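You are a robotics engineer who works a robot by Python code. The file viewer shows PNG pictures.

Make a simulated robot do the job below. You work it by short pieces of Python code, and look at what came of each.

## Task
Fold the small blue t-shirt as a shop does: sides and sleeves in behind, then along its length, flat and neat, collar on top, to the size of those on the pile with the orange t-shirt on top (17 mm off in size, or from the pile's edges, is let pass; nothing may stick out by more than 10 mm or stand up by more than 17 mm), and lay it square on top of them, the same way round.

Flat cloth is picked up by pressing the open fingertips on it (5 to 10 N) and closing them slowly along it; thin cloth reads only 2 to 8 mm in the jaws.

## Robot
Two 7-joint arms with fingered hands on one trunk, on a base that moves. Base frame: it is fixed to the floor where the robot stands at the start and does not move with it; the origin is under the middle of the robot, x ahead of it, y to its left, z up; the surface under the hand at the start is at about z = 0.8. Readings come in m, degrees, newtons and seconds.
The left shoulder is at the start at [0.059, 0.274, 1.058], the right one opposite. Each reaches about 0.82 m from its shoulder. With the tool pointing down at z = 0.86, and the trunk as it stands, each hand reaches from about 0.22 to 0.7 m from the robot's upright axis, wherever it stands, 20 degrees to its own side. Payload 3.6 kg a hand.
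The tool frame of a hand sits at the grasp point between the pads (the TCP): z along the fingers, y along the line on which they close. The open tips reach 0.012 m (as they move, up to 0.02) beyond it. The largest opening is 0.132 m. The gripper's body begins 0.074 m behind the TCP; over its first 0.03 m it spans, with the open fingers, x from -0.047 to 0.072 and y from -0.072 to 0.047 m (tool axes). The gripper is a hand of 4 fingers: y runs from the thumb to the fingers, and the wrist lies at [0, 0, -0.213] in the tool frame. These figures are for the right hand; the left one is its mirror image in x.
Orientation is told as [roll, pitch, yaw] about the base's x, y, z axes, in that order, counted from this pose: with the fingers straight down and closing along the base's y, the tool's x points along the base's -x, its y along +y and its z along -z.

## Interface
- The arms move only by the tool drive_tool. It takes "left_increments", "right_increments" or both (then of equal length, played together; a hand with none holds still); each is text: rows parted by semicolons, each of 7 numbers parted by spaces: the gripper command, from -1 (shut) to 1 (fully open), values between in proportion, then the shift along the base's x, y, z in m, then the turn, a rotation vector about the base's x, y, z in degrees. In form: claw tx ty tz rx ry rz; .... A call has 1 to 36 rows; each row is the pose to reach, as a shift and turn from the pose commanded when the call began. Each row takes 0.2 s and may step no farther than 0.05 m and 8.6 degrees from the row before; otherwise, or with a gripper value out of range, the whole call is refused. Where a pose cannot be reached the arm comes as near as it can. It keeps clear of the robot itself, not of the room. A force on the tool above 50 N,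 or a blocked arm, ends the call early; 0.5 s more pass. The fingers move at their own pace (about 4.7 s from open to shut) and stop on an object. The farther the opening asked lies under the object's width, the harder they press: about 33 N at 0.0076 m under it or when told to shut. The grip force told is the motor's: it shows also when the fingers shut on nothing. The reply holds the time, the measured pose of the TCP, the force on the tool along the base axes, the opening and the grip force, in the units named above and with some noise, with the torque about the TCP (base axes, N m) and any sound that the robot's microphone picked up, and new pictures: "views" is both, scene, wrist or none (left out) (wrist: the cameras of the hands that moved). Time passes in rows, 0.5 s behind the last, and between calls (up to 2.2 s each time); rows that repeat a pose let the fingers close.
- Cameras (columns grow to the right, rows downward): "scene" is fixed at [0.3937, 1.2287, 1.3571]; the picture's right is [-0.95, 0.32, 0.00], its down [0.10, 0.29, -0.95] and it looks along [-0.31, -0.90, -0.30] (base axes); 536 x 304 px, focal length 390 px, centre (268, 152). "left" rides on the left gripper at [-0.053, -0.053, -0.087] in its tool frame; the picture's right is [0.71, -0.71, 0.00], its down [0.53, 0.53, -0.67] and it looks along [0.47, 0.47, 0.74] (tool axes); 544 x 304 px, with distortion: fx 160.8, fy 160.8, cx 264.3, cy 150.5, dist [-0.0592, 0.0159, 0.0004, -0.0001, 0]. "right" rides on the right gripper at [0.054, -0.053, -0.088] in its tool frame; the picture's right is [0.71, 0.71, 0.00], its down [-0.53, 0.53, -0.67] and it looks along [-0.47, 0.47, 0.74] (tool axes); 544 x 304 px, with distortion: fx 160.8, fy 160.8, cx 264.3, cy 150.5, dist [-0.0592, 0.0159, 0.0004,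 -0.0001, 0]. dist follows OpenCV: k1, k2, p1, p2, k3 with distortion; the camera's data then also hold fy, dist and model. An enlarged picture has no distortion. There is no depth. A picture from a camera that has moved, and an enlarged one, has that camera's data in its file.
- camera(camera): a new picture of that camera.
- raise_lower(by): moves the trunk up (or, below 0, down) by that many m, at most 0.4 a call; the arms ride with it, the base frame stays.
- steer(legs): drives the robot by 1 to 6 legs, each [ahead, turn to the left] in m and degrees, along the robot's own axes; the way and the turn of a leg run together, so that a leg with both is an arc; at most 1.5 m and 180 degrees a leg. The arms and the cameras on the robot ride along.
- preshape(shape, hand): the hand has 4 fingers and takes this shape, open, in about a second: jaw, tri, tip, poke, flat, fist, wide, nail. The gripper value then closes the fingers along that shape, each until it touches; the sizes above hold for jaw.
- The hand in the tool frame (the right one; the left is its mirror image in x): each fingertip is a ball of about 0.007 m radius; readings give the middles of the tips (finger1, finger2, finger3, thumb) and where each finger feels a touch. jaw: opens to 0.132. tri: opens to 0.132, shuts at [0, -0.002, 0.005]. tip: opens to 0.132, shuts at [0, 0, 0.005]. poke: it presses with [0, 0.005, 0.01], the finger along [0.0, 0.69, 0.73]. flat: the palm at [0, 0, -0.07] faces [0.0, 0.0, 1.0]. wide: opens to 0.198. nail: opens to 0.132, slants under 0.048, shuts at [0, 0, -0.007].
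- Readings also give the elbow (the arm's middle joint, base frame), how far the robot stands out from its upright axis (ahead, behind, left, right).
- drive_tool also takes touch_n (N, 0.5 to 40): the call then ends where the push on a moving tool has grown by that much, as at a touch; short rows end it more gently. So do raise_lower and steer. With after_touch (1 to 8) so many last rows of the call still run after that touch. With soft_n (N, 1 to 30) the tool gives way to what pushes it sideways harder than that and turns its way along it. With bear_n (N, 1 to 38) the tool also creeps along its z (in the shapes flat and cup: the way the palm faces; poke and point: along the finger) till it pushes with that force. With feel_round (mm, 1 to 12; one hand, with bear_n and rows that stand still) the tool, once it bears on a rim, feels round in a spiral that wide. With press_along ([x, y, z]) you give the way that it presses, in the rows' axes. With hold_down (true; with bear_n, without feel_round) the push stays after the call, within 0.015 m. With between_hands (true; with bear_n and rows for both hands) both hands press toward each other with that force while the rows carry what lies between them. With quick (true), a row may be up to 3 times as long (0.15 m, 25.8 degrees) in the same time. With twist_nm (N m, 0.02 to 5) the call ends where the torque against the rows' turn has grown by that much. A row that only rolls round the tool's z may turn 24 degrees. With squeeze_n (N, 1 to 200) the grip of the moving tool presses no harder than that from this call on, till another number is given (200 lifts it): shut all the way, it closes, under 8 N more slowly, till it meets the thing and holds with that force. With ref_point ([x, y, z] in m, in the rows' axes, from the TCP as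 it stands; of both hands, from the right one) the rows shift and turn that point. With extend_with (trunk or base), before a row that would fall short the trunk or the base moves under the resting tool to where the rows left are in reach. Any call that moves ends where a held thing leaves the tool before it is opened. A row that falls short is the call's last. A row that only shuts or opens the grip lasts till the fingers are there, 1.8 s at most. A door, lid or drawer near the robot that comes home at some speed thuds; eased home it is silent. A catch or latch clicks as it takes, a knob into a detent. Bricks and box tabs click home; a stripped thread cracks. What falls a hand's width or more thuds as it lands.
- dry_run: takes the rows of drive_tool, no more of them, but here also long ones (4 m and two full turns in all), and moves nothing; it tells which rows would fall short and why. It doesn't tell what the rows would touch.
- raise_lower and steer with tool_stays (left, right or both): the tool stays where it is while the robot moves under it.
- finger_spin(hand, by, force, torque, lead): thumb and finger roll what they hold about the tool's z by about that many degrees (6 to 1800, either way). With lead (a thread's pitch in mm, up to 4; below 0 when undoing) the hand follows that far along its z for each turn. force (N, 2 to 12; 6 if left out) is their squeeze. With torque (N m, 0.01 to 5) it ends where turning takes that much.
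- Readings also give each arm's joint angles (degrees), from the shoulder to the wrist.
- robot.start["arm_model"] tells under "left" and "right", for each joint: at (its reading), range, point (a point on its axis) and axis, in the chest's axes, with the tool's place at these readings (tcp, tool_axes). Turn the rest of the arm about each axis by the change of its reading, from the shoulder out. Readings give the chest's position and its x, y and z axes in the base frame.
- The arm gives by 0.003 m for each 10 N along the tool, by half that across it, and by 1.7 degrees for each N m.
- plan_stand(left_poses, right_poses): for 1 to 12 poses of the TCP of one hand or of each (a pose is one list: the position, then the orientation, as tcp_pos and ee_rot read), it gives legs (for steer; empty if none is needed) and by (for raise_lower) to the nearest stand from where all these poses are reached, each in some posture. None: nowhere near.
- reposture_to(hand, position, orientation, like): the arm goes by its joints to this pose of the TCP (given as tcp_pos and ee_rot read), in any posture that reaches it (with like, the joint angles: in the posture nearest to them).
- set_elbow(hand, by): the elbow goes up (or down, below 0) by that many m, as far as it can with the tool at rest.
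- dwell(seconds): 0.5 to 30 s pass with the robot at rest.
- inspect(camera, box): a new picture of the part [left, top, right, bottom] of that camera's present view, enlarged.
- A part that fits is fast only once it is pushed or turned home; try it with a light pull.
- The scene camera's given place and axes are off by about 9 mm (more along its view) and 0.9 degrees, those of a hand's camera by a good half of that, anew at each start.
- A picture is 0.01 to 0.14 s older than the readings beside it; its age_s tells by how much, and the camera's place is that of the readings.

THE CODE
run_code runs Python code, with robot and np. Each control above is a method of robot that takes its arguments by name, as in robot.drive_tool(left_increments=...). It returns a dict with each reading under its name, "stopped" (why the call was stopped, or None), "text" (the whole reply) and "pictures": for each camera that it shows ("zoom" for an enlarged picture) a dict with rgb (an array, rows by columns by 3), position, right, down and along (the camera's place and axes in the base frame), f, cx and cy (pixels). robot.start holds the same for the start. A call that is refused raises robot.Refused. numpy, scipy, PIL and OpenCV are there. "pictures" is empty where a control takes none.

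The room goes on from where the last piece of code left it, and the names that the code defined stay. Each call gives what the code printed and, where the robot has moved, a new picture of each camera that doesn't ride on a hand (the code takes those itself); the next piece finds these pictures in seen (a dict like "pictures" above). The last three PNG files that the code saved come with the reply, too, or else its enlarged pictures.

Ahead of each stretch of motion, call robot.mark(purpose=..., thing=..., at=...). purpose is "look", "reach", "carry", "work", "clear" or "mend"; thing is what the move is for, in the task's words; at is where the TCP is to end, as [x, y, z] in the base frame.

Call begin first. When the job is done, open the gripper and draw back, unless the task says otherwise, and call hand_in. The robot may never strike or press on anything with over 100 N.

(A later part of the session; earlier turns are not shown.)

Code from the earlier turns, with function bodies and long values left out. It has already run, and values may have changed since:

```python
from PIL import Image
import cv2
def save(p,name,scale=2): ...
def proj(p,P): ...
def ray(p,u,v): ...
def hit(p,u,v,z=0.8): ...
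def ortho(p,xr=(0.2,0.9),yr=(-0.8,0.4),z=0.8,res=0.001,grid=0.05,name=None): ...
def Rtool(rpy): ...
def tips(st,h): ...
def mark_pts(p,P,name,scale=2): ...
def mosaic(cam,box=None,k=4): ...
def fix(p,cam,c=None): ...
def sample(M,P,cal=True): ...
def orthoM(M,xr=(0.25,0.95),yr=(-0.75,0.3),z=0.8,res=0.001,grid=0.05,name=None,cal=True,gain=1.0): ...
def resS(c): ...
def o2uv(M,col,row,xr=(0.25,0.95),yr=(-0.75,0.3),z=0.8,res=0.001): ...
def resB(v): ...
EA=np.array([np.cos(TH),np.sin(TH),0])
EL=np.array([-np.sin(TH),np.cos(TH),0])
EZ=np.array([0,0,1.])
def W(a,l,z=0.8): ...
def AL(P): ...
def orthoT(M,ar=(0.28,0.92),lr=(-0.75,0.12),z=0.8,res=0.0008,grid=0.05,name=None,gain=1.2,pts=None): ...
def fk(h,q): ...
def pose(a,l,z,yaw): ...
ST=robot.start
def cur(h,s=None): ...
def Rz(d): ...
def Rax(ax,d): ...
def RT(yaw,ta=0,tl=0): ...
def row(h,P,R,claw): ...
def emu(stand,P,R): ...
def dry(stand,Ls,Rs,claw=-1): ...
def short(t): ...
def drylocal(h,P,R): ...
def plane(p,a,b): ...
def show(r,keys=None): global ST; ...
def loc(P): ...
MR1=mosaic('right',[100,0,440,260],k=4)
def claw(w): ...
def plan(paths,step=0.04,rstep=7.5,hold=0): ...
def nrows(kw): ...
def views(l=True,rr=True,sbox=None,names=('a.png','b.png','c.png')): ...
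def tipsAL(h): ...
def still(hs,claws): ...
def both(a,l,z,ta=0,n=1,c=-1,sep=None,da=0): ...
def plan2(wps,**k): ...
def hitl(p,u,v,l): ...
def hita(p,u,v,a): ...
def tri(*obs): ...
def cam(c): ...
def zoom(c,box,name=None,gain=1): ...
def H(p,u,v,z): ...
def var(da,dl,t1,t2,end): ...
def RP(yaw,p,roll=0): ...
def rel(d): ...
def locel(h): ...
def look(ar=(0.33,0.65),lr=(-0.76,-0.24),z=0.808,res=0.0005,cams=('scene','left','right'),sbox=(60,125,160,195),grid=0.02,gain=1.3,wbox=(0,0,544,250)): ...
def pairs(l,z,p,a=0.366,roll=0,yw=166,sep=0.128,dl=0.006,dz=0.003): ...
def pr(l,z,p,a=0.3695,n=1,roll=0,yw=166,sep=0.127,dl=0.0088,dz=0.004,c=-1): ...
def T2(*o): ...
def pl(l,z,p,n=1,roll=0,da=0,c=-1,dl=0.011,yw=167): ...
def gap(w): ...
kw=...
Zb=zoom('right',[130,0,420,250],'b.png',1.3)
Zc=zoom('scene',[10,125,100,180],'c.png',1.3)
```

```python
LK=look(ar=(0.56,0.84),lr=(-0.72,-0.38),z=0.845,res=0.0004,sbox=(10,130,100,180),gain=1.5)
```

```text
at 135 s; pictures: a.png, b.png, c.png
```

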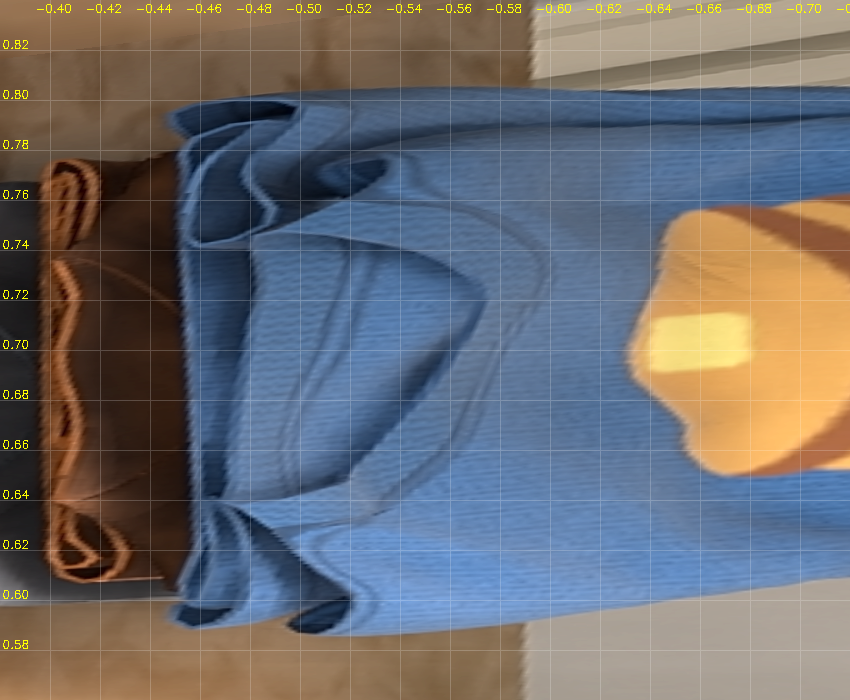

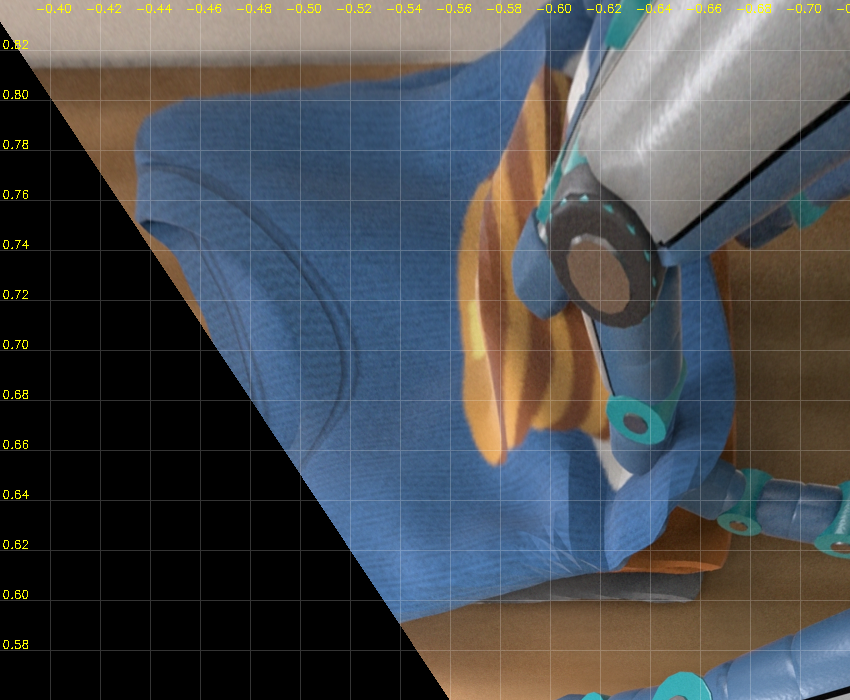

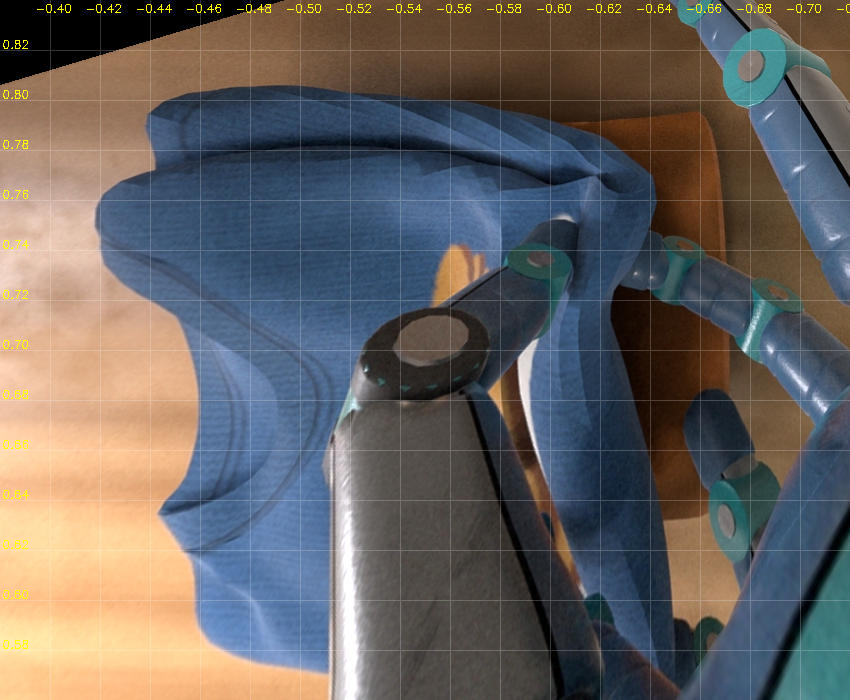

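```python
kw=plan2([pl(-0.648,0.884,38,n=3,yw=160,da=-0.001),pl(-0.648,0.867,38,n=3,yw=160,da=-0.001)],hold=1)
print(short(robot.dry_run(**kw)['text']))
r=show(robot.drive_tool(**kw));print('elbow',AL(ST['right_elbow']).round(3))
LK=look(ar=(0.56,0.84),lr=(-0.72,-0.38),z=0.85,res=0.0004,sbox=(10,130,100,180),gain=1.5,cams=('left','right'))
Zc=zoom('scene',[10,128,100,180],'c.png',1.3)
```

```text
every row is in reach
t=139.1 stopped=None
left alz=[ 0.6361 -0.6531  0.8674] rot=[-37.8, 0.1, 166.3] F(alz)=[0.3 0.6 0. ] w=0.0171 ff=32.8
right alz=[ 0.7623 -0.643   0.871 ] rot=[-37.8, 0.2, 166.6] F(alz)=[-0.6 -0.7  0.4] w=0.0171 ff=33.6
base a,l,psi=[ 0.2897 -1.0422] 57.2 chest z 1.184
left joints allow a turn about the tool's z of: [40.0, -80.0]
right joints allow a turn about the tool's z of: [240.0, -130.0]
elbow [ 0.81  -1.037  1.081]
at 140 s; pictures: scene, a.png, b.png, c.png
```

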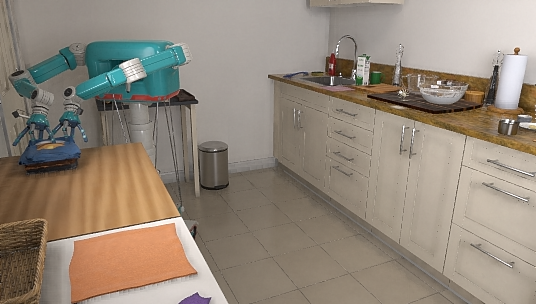

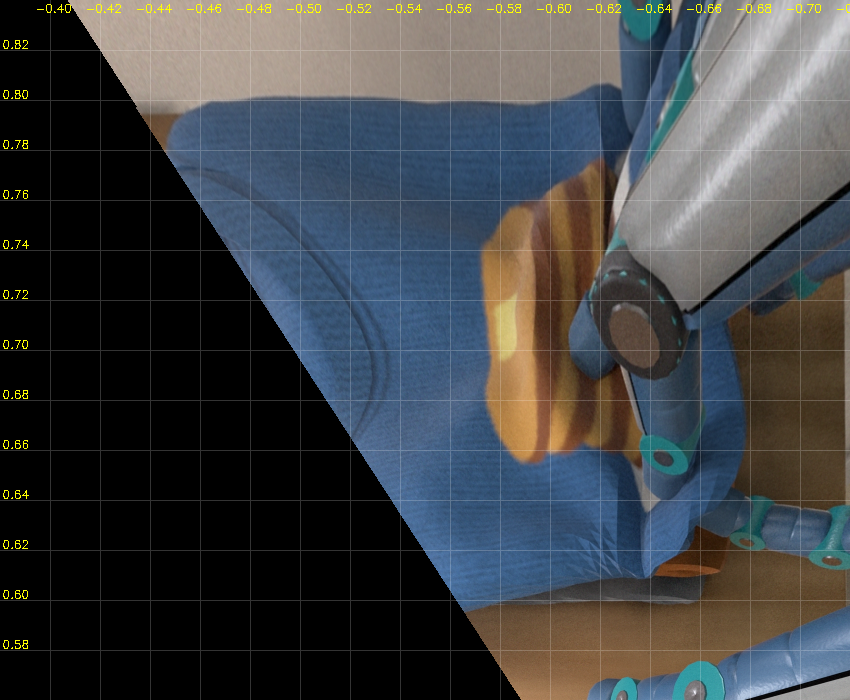

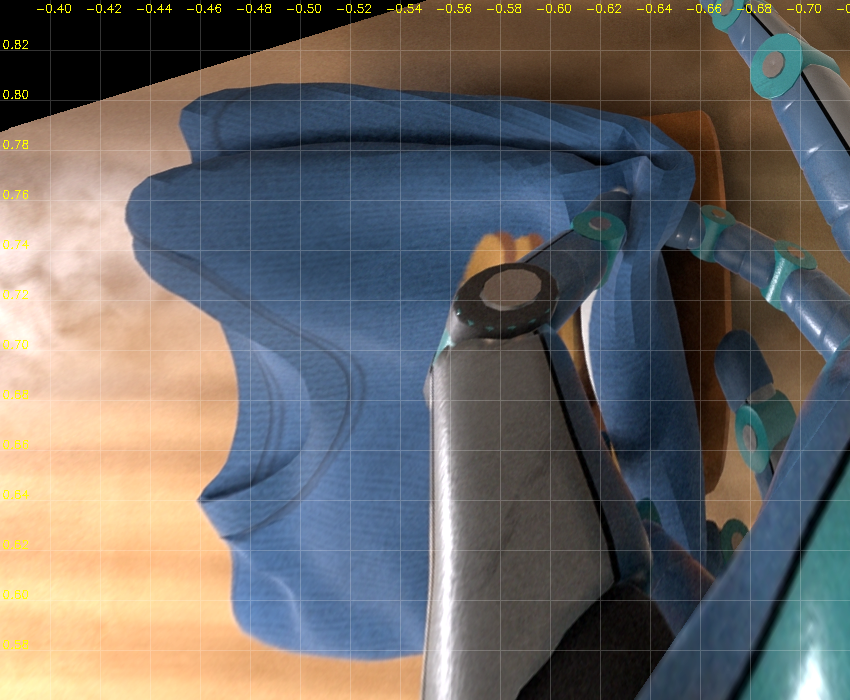

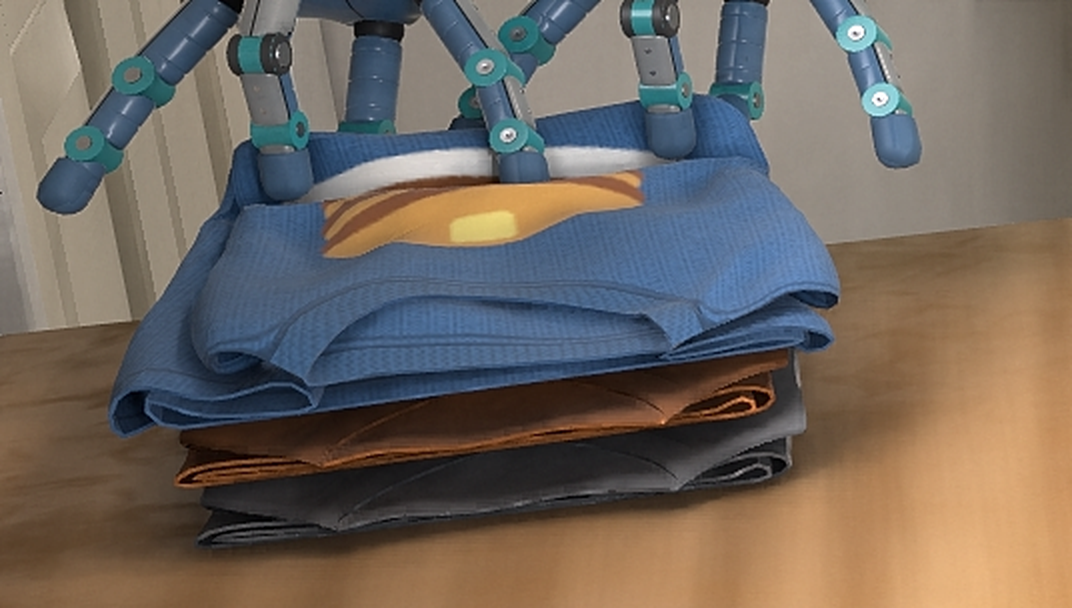

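```python
c3=claw(0.042)
robot.mark(purpose='clear',thing='small blue t-shirt',at=list(map(float,W(0.61,-0.66,0.96))))
wps=[pl(-0.648,0.867,38,n=1,yw=160,da=-0.001,c=claw(0.02)),pl(-0.649,0.872,38,n=5,yw=160,da=-0.001,c=c3),pl(-0.649,0.872,38,n=2,yw=160,da=-0.001,c=c3),
     pl(-0.667,0.877,35,n=3,yw=160,da=-0.003,c=c3,roll=1),pl(-0.672,0.905,32,n=3,yw=160,da=-0.005,c=c3,roll=2)]
wps.append(((W(0.60,-0.645,0.96),RP(160,20,3),c3,4),(W(0.765,-0.65,0.96),RP(160,25,0),c3,4)))
kw=plan2(wps)
print(short(robot.dry_run(**kw)['text']))
```

```text
every row is in reach
at 140 s; pictures: scene
```

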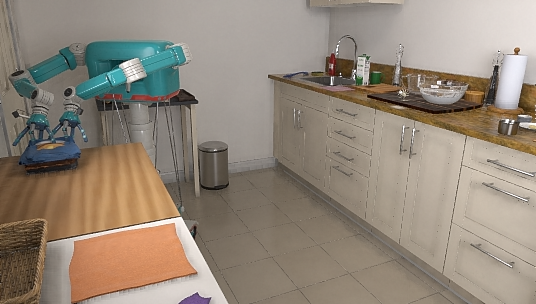

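```python
def part(w,d): 
    (P0,R0_,c0_,n0),(P1,R1_,c1_,n1)=w;return (P0-d*EA,R0_,c0_,n0),(P1+d*EA,R1_,c1_,n1)
wps=[wps[0],part(wps[1],0.003),part(wps[2],0.004),part(wps[3],0.006),part(wps[4],0.008),wps[5]]
kw=plan2(wps)
print(short(robot.dry_run(**kw)['text']))
r=show(robot.drive_tool(**kw));print('elbow',AL(ST['right_elbow']).round(3))
LK=look(ar=(0.56,0.84),lr=(-0.72,-0.38),z=0.85,res=0.0004,sbox=(10,130,100,180),gain=1.5,cams=('left','right'))
Zc=zoom('scene',[10,128,100,180],'c.png',1.3)
```

```text
every row is in reach
t=143.6 stopped=None
left alz=[ 0.5997 -0.6452  0.9609] rot=[-21.3, 2.7, 166.4] F(alz)=[ 0.3  0.5 -0.4] w=0.0413 ff=0.1
right alz=[ 0.7649 -0.6496  0.9602] rot=[-25.0, 0.0, 166.3] F(alz)=[-1.  -0.4  0. ] w=0.0416 ff=0.0
base a,l,psi=[ 0.2897 -1.0423] 57.2 chest z 1.184
left joints allow a turn about the tool's z of: [270.0, -100.0]
right joints allow a turn about the tool's z of: [360.0, -40.0]
elbow [ 0.817 -1.012  1.145]
at 144 s; pictures: scene, a.png, b.png, c.png
```

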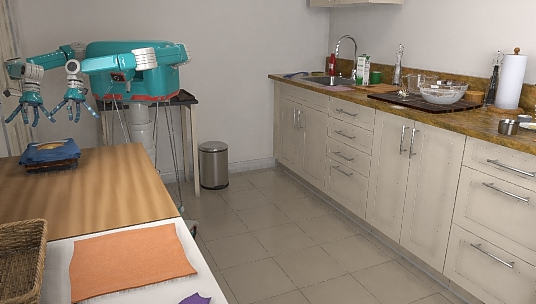

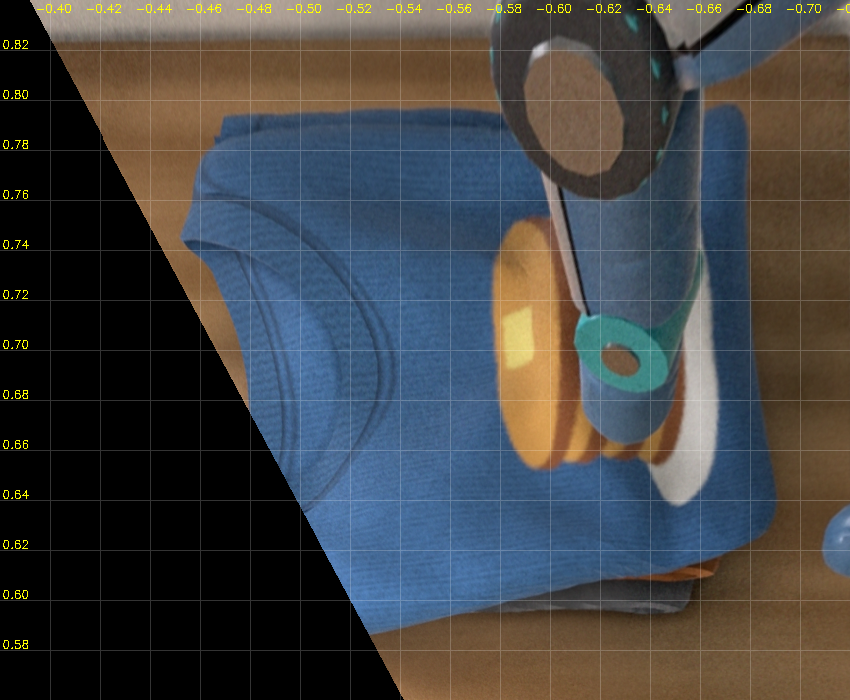

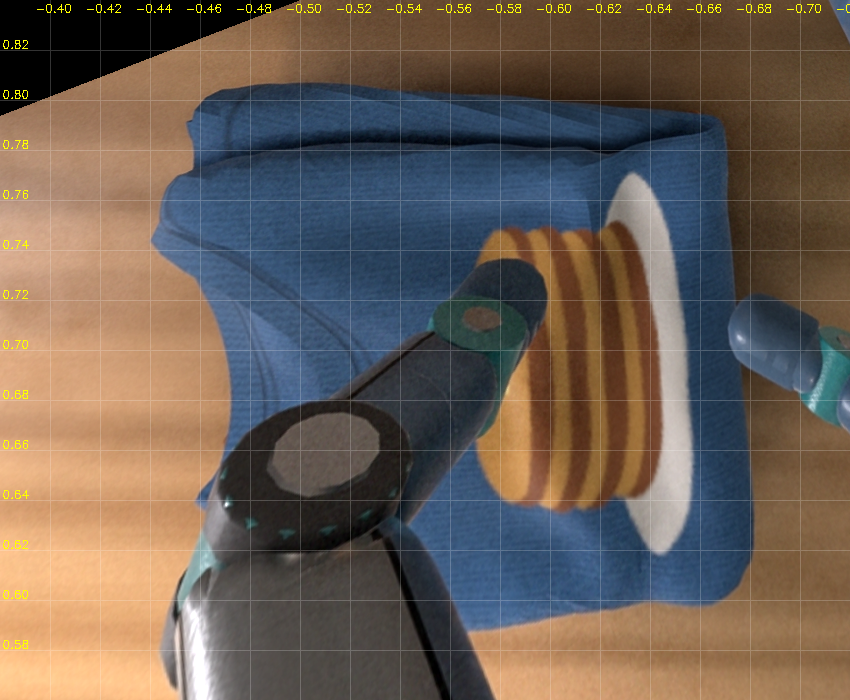

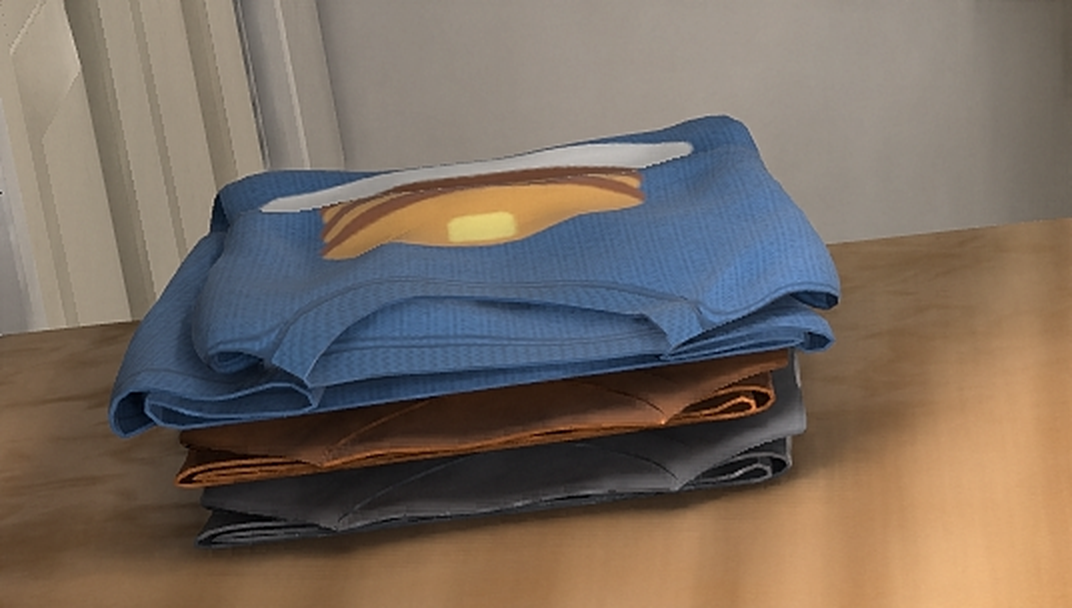

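```python
for n,u,v,l in[('hem far',110,412,-0.461),('hem far top',135,390,-0.461),('hem far bot',125,437,-0.461),('collar far',193,325,-0.495),('collar far low',215,368,-0.475),('hem near',834,338,-0.468),('collar near',840,293,-0.497),('or far',176,483,-0.45),('or far top',180,432,-0.472),('or near top',790,355,-0.482),('or near',775,398,-0.458),('top butter',482,228,-0.585),('fold near',725,116,-0.665),('fold far',235,178,-0.658)]:
    print(n,hitl(Zc,u/2-.25,v/2-.25,l).round(4))
Zd=zoom('scene',[14,150,44,176],'a.png',1.6);Ze=zoom('scene',[58,144,88,168],'b.png',1.6)
Zb=zoom('right',[170,0,400,190],'c.png',1.5)
```

```text
hem far [ 0.7986 -0.461   0.853 ]
hem far top [ 0.7907 -0.461   0.8593]
hem far bot [ 0.796  -0.461   0.8441]
collar far [ 0.7764 -0.495   0.8689]
collar far low [ 0.7698 -0.475   0.8593]
hem near [ 0.5888 -0.468   0.8463]
collar near [ 0.5858 -0.497   0.8533]
or far [ 0.783  -0.45    0.8301]
or far top [ 0.7825 -0.472   0.8401]
or near top [ 0.6036 -0.482   0.8379]
or near [ 0.6091 -0.458   0.8309]
top butter [ 0.6979 -0.585   0.8662]
fold near [ 0.6204 -0.665   0.8771]
fold far [ 0.7786 -0.658   0.8746]
at 144 s; pictures: a.png, b.png, c.png
```

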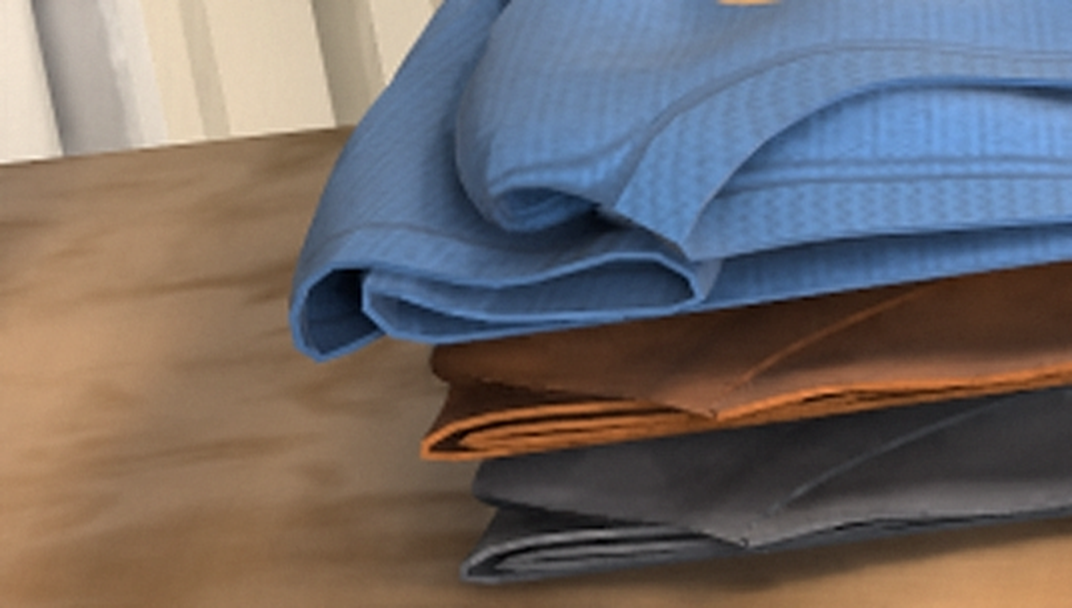

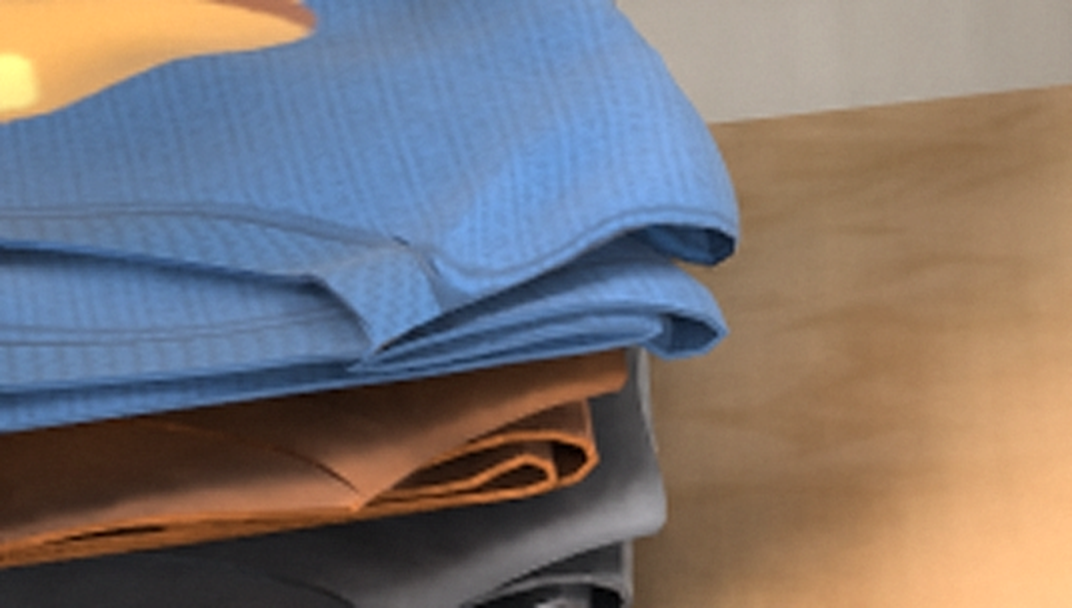

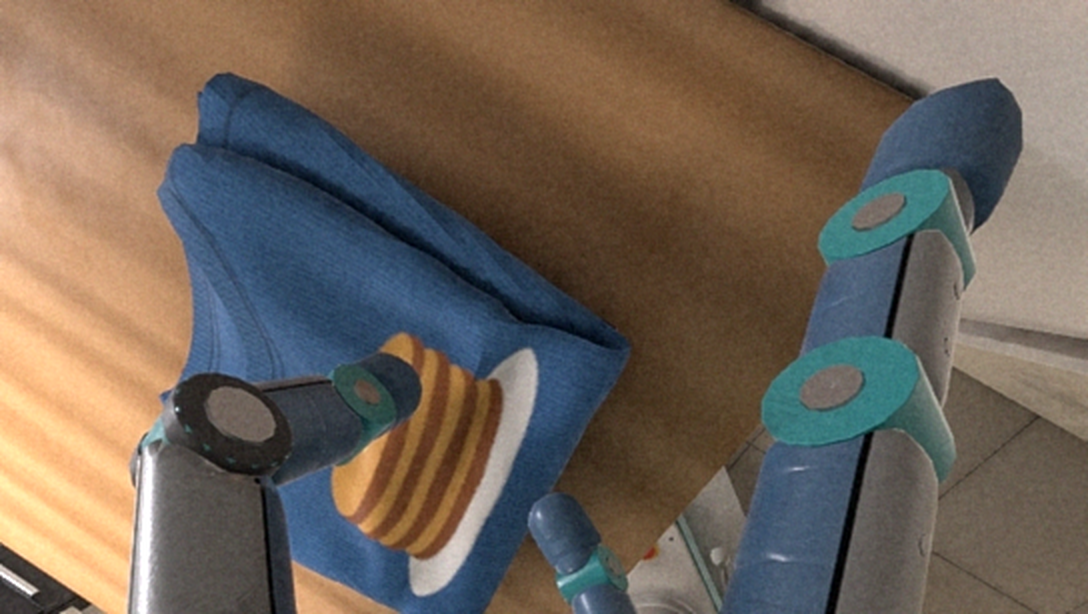

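```python
def probe(tip,R,w):
    """TCP pose that puts the lower of the two pinch tips at tip (a,l,z)"""
    s_=1 if R[2,1]<0 else -1
    return W(*tip)-R@np.array([0,s_*(w/2+0.007),0.005]),R
wP=0.064
RLp=RT(93,55);RRp=RP(172,57)
Ls=[(W(0.56,-0.56,0.96),RT(125,30,15)),probe((0.555,-0.505,0.875),RLp,wP),probe((0.57,-0.505,0.852),RLp,wP),probe((0.62,-0.505,0.852),RLp,wP),probe((0.62,-0.46,0.852),RLp,wP)]
Rs=[cur('right'),probe((0.797,-0.475,0.89),RRp,wP),probe((0.797,-0.475,0.855),RRp,wP),probe((0.765,-0.475,0.854),RRp,wP),probe((0.785,-0.475,0.89),RRp,wP)]
print(AL(Ls[2][0]).round(3),AL(Rs[2][0]).round(3))
for stand in[None,(0.29,-1.042,57.2,-0.08),(0.295,-1.04,63,0),(0.298,-1.035,67,0)]:
    print(stand,short(dry(stand,Ls,Rs,claw=claw(wP))))
```

```text
[ 0.588 -0.503  0.887] [ 0.799 -0.458  0.89 ]
None right hand would fall short: row 3 (row 3: joint 7 at its end (1 is at the shoulder); short by 0.028 m and 0.0 degrees; another posture of the arm reaches the last pose; with extend_with the robot looks for a place from which the rows are in reach)
(0.29, -1.042, 57.2, -0.08) every row is in reach
(0.295, -1.04, 63, 0) left hand would fall short: row 5 (row 5: the arm is stretched; short by 0.003 m and 0.0 degrees; the last pose is in reach with the trunk moved by -0.15 m; with extend_with the robot looks for a place from which the rows are in reach)
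(0.298, -1.035, 67, 0) left hand would fall short: row 5 (row 5: the arm is stretched; short by 0.023 m and 0.0 degrees; the last pose is in reach with the trunk moved by -0.05 m; with extend_with the robot looks for a place from which the rows are in reach)
at 144 s; pictures: scene
```

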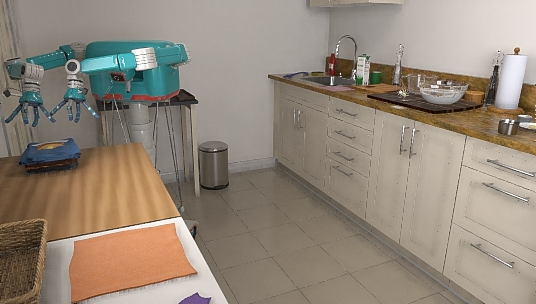

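```python
robot.mark(purpose='mend',thing='small blue t-shirt',at=list(map(float,Rs[2][0])))
r=show(robot.preshape(shape='jaw',hand='right'))
cP=claw(wP)
kw=plan({'left':[(W(0.565,-0.57,1.0),RT(125,30,15),cP,7),(*probe((0.555,-0.505,0.96),RLp,wP),cP,7)],'right':[(W(0.78,-0.57,1.0),RP(166,42),cP,7),(*probe((0.799,-0.48,0.975),RRp,wP),cP,7)]},hold=1)
print(nrows(kw),short(robot.dry_run(**kw)['text']))
```

```text
t=144.5 stopped=None
left alz=[ 0.5998 -0.6451  0.9604] rot=[-21.3, 2.7, 166.4] F(alz)=[ 0.2  0.9 -0.4] w=0.0413 ff=0.0
right alz=[ 0.7649 -0.6494  0.9604] rot=[-25.0, 0.0, 166.3] F(alz)=[-0.7 -0.6  0.2] w=0.1267 ff=0.1
base a,l,psi=[ 0.2897 -1.0422] 57.2 chest z 1.184
15 every row is in reach
at 144 s; pictures: scene
```

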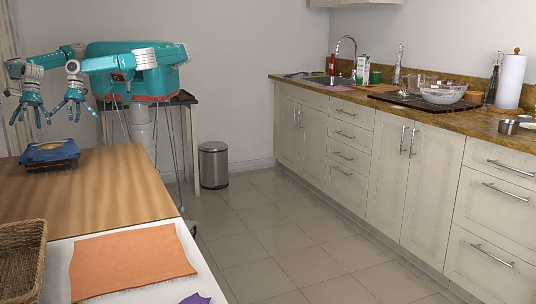

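```python
Ln=cam('left');save(dict(rgb=(Ln['rgb']*1.3).clip(0,255)),'a.png')
def wall(p,name):
    zs=np.arange(1.35,0.75,-0.001);ls=np.arange(0.0,-1.0,-0.001);Zg,Lg=np.meshgrid(zs,ls,indexing='ij')
    uv=np.nan_to_num(proj(p,0.92*EA+Lg[...,None]*EL+Zg[...,None]*EZ),nan=-100).astype(np.float32)
    Image.fromarray(cv2.remap(np.asarray(p['rgb']).astype(np.uint8),uv[...,0],uv[...,1],cv2.INTER_LINEAR)).save(name)
wall(Ln,'b.png');wall(fix(MR1['base'],'right'),'c.png')
print(AL(Ln['position']))
```

```text
[ 0.55215802 -0.61008977  1.05369631]
at 144 s; pictures: a.png, b.png, c.png
```

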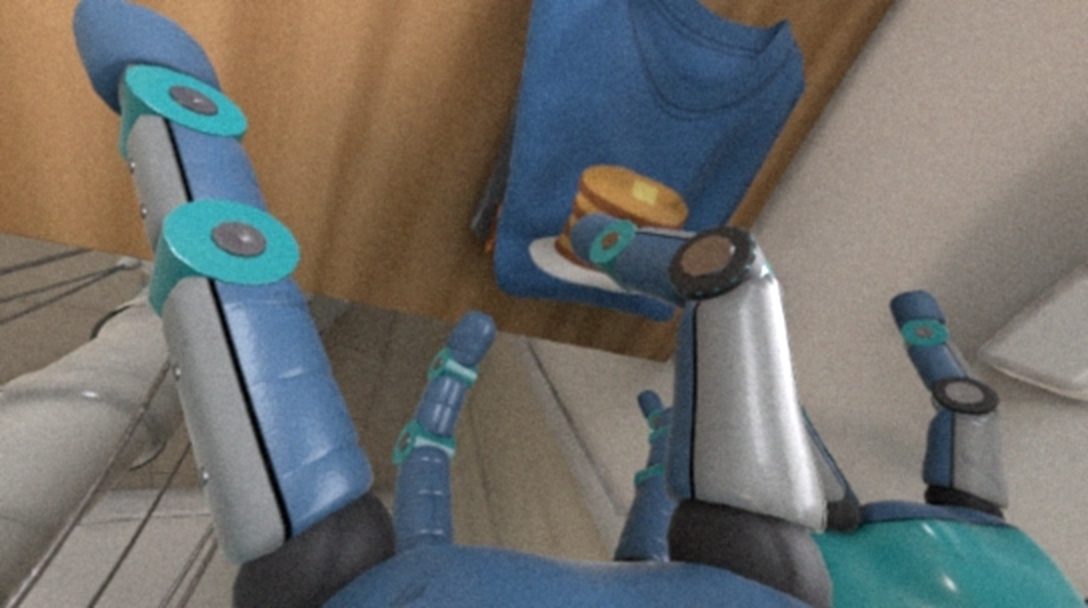

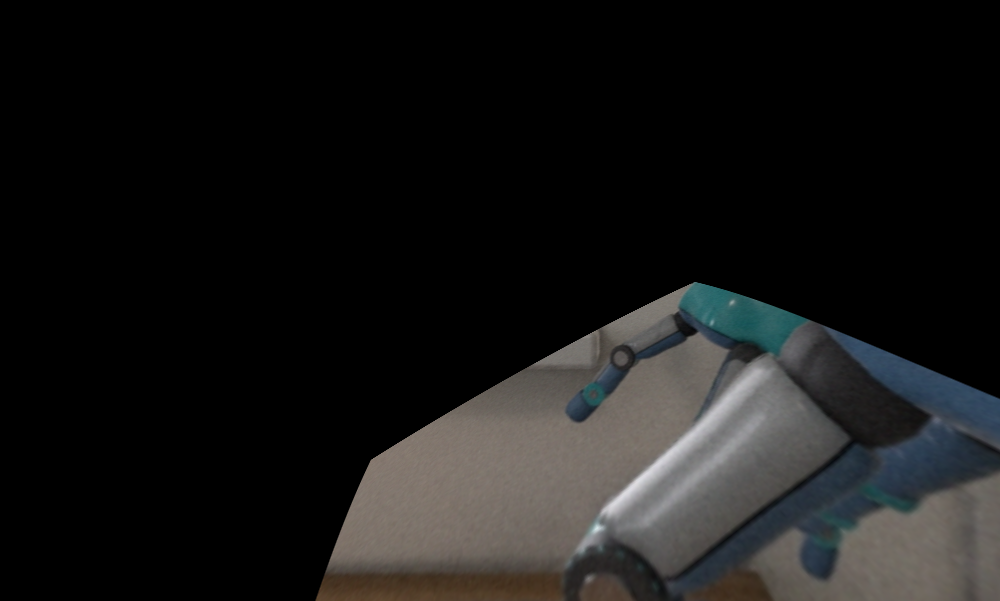

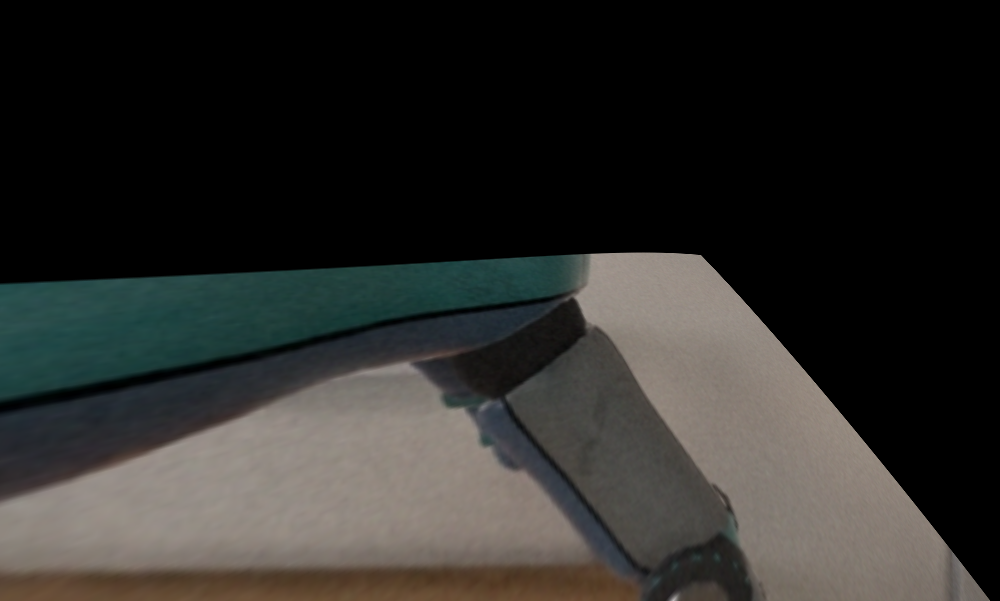

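```python
def probe(tip,R,w):
    rr=w/2+0.007
    offs=[R@np.array(o) for o in[(rr,0,.005),(0,rr,.005),(-rr,0,.005),(0,-rr,.005)]]
    return W(*tip)-min(offs,key=lambda o:o[2]),R
RRp=RP(172,57)@Rz(90)
print('camera offset',AL(RRp@np.array([0.054,-0.053,-0.088])).round(3))
kw=plan({'left':[(W(0.565,-0.57,1.0),RT(125,30,15),cP,7),(*probe((0.555,-0.505,0.96),RLp,wP),cP,7)],'right':[(W(0.76,-0.57,1.0),RP(166,42)@Rz(45),cP,7),(*probe((0.775,-0.485,0.975),RRp,wP),cP,7)]},hold=1)
print(nrows(kw),short(robot.dry_run(**kw)['text']))
Rs=[probe((0.775,-0.485,0.895),RRp,wP),probe((0.797,-0.475,0.88),RRp,wP),probe((0.797,-0.475,0.855),RRp,wP),probe((0.765,-0.475,0.854),RRp,wP),probe((0.785,-0.475,0.89),RRp,wP)]
for stand in[None,(0.29,-1.042,57.2,-0.08)]: print(stand,short(dry(stand,Ls,Rs,claw=claw(wP))))
```

```text
camera offset [ 0.038 -0.11   0.003]
15 every row is in reach
None every row is in reach
(0.29, -1.042, 57.2, -0.08) every row is in reach
at 144 s; pictures: scene
```

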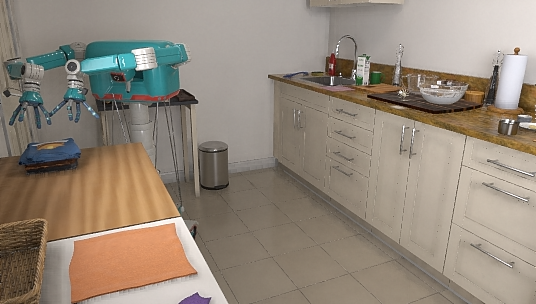

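```python
kw=plan({'left':[(W(0.56,-0.57,0.98),RT(125,30,15),cP,7),(*probe((0.555,-0.505,0.895),RLp,wP),cP,7),(*probe((0.562,-0.505,0.856),RLp,wP),cP,4)],
         'right':[(W(0.765,-0.57,0.99),RP(166,42)@Rz(45),cP,7),(*probe((0.78,-0.49,0.915),RRp,wP),cP,7),(*probe((0.799,-0.478,0.882),RRp,wP),cP,4)]},hold=1)
print(nrows(kw),short(robot.dry_run(**kw)['text']))
r=show(robot.drive_tool(**kw));print('elbow',AL(ST['right_elbow']).round(3))
def low(h):
    t=tips(ST,h);return AL(t[np.argmin(t[:,2])]).round(4)
print(low('left'),low('right'))
views(sbox=[5,125,105,182])
```

```text
19 every row is in reach
t=149.3 stopped=None
left alz=[ 0.5805 -0.5033  0.8914] rot=[-54.7, 2.5, 98.3] F(alz)=[2.7 0.5 0.3] w=0.0633 ff=0.0
right alz=[ 0.801  -0.4606  0.9168] rot=[-0.1, -57.1, 88.6] F(alz)=[-0.7 -0.5 -0.3] w=0.0633 ff=0.0
base a,l,psi=[ 0.2897 -1.0422] 57.2 chest z 1.184
left joints allow a turn about the tool's z of: [150.0, -310.0]
right joints allow a turn about the tool's z of: [300.0, -80.0]
elbow [ 0.701 -0.914  1.081]
[ 0.5631 -0.5055  0.8556] [ 0.7994 -0.4772  0.8826]
at 149 s; pictures: scene, a.png, b.png, c.png
```

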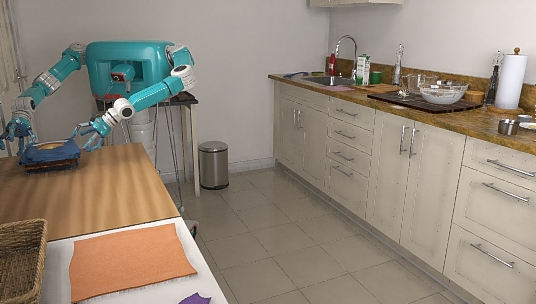

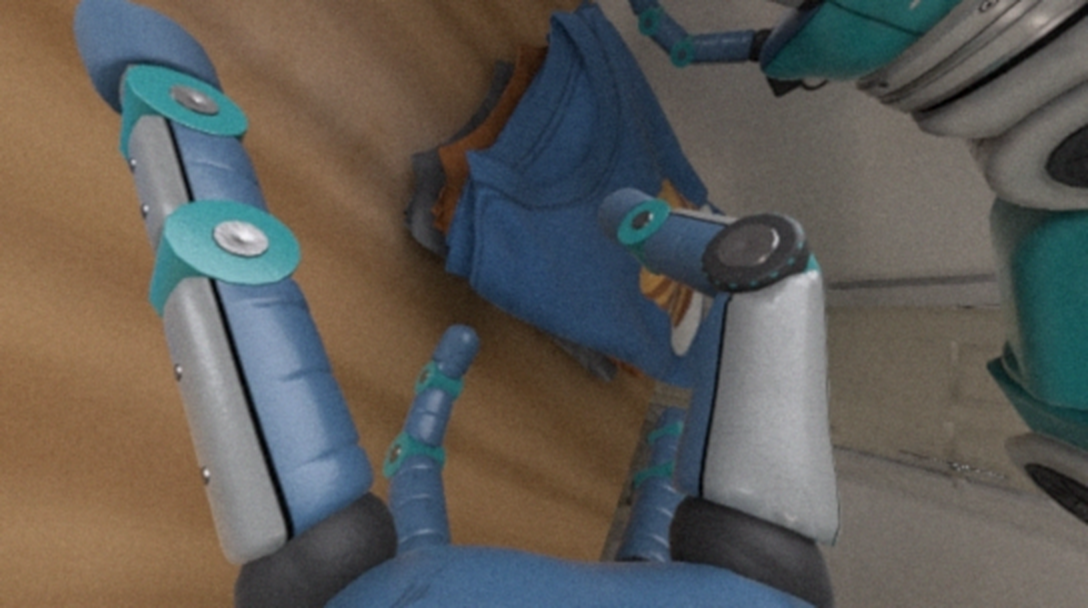

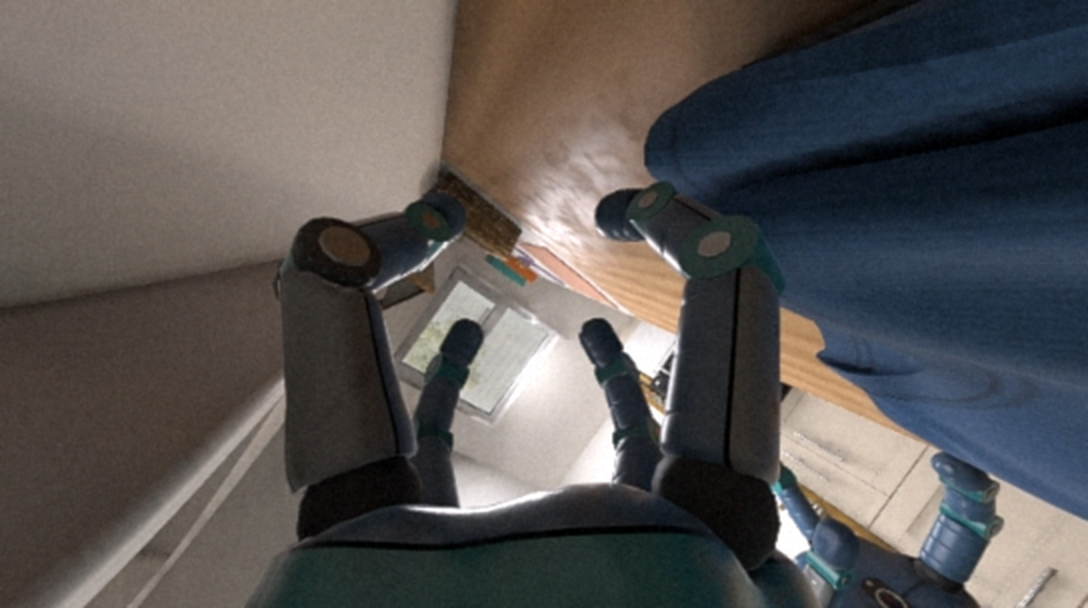

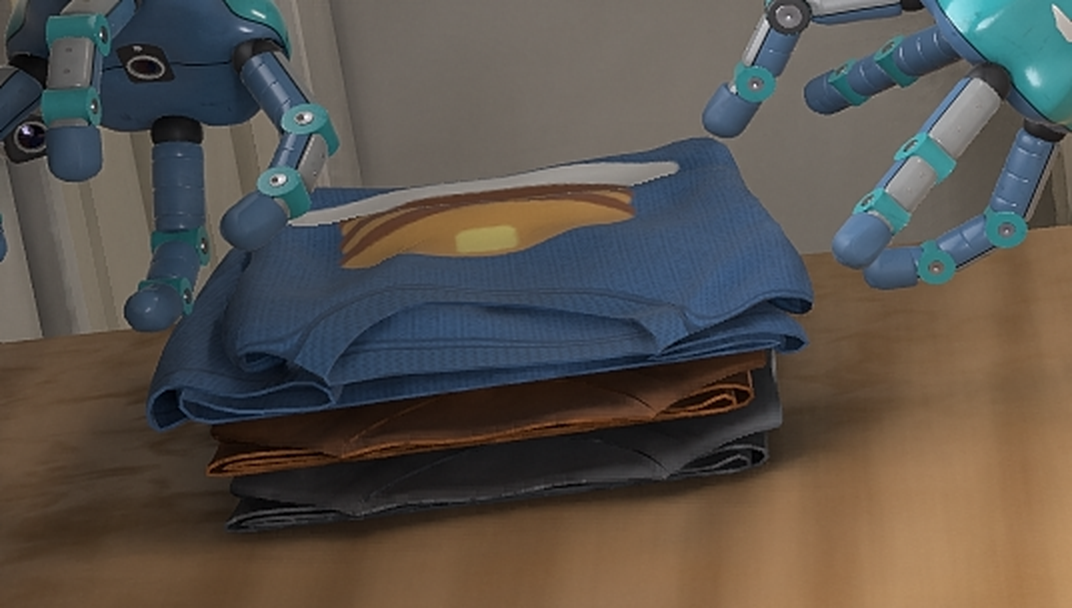

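```python
Zc=zoom('scene',[5,125,105,182])
print('right tip',hitl(Zc,149/2-.25,309/2-.25,-0.4772).round(4),low('right'))
print('left tip',hitl(Zc,886/2-.25,268/2-.25,-0.5055).round(4),low('left'))
for n,u,v,l in[('hem far nose',147,405,-0.461),('hem far top',165,388,-0.461),('hem near',807,341,-0.468),('collar near',814,297,-0.497),('collar near bottom',800,314,-0.495)]:
    print(n,hitl(Zc,u/2-.25,v/2-.25,l).round(4))
ML3=mosaic('left',[170,0,380,220],k=4)
orthoT(ML3,ar=(0.54,0.82),lr=(-0.72,-0.40),z=0.853,res=0.0004,grid=0.02,gain=1.5,name='a.png',pts=[low('left')[:2]])
Zb=zoom('right',[260,0,544,200],'b.png',2.2)
```

```text
right tip [ 0.7947 -0.4772  0.8841] [ 0.7994 -0.4772  0.8826]
left tip [ 0.5596 -0.5055  0.8598] [ 0.5631 -0.5055  0.8556]
hem far nose [ 0.7986 -0.461   0.8541]
hem far top [ 0.7922 -0.461   0.8595]
hem near [ 0.5892 -0.468   0.8461]
collar near [ 0.5855 -0.497   0.8542]
collar near bottom [ 0.5911 -0.495   0.8488]
at 149 s; pictures: a.png, b.png
```

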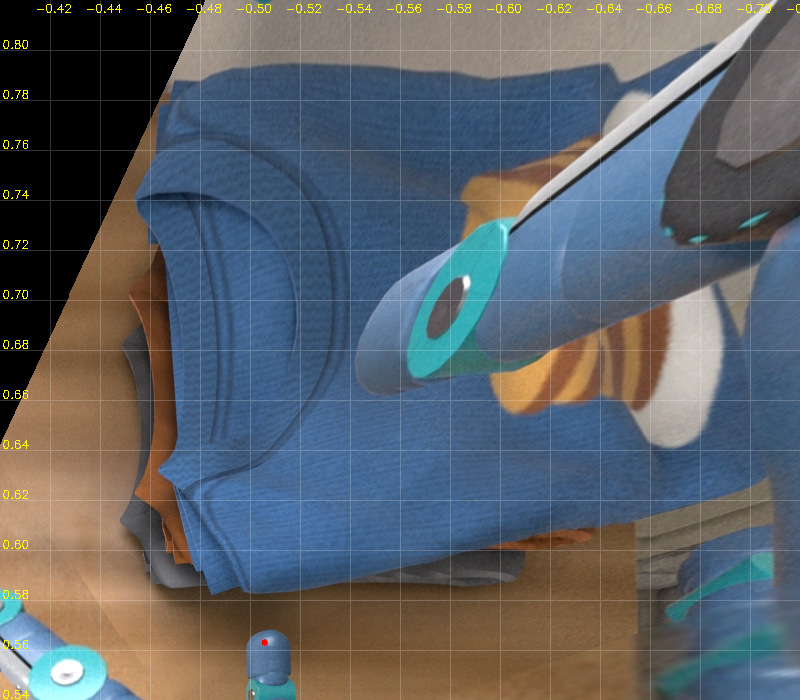

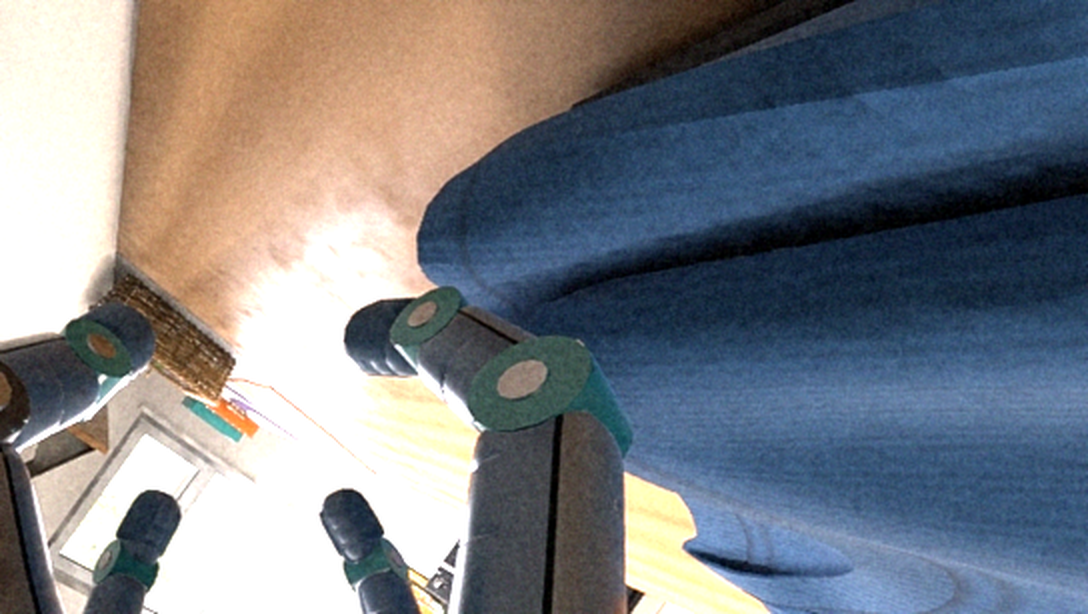

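```python
robot.mark(purpose='mend',thing='small blue t-shirt',at=list(map(float,probe((0.612,-0.515,0.846),RLp,wP)[0])))
def pp(tl,tr,n): return (*probe(tl,RLp,wP),cP,n),(*probe(tr,RRp,wP),cP,n)
kw=plan2([pp((0.568,-0.515,0.846),(0.801,-0.478,0.865),3),pp((0.578,-0.515,0.846),(0.800,-0.478,0.854),3),pp((0.595,-0.515,0.847),(0.784,-0.478,0.853),5)],hold=1)
print(short(robot.dry_run(**kw)['text']))
r=show(robot.drive_tool(**kw));print(low('left'),low('right'))
Zc=zoom('scene',[10,135,95,183],'c.png',1.5);Za=zoom('left',[170,40,380,220],'a.png',1.5);Zb=zoom('right',[230,0,544,220],'b.png',2.0)
```

```text
every row is in reach
t=151.9 stopped=None
left alz=[ 0.6133 -0.5128  0.8818] rot=[-55.2, 2.8, 98.3] F(alz)=[1.9 0.4 0.1] w=0.0633 ff=0.1
right alz=[ 0.7875 -0.4609  0.8887] rot=[-0.3, -57.0, 88.7] F(alz)=[-0.2 -0.7  0.2] w=0.0633 ff=0.0
base a,l,psi=[ 0.2897 -1.0422] 57.2 chest z 1.184
left joints allow a turn about the tool's z of: [150.0, -310.0]
right joints allow a turn about the tool's z of: [300.0, -80.0]
[ 0.5963 -0.5151  0.8459] [ 0.7859 -0.4776  0.8545]
at 152 s; pictures: scene, c.png, a.png, b.png
```

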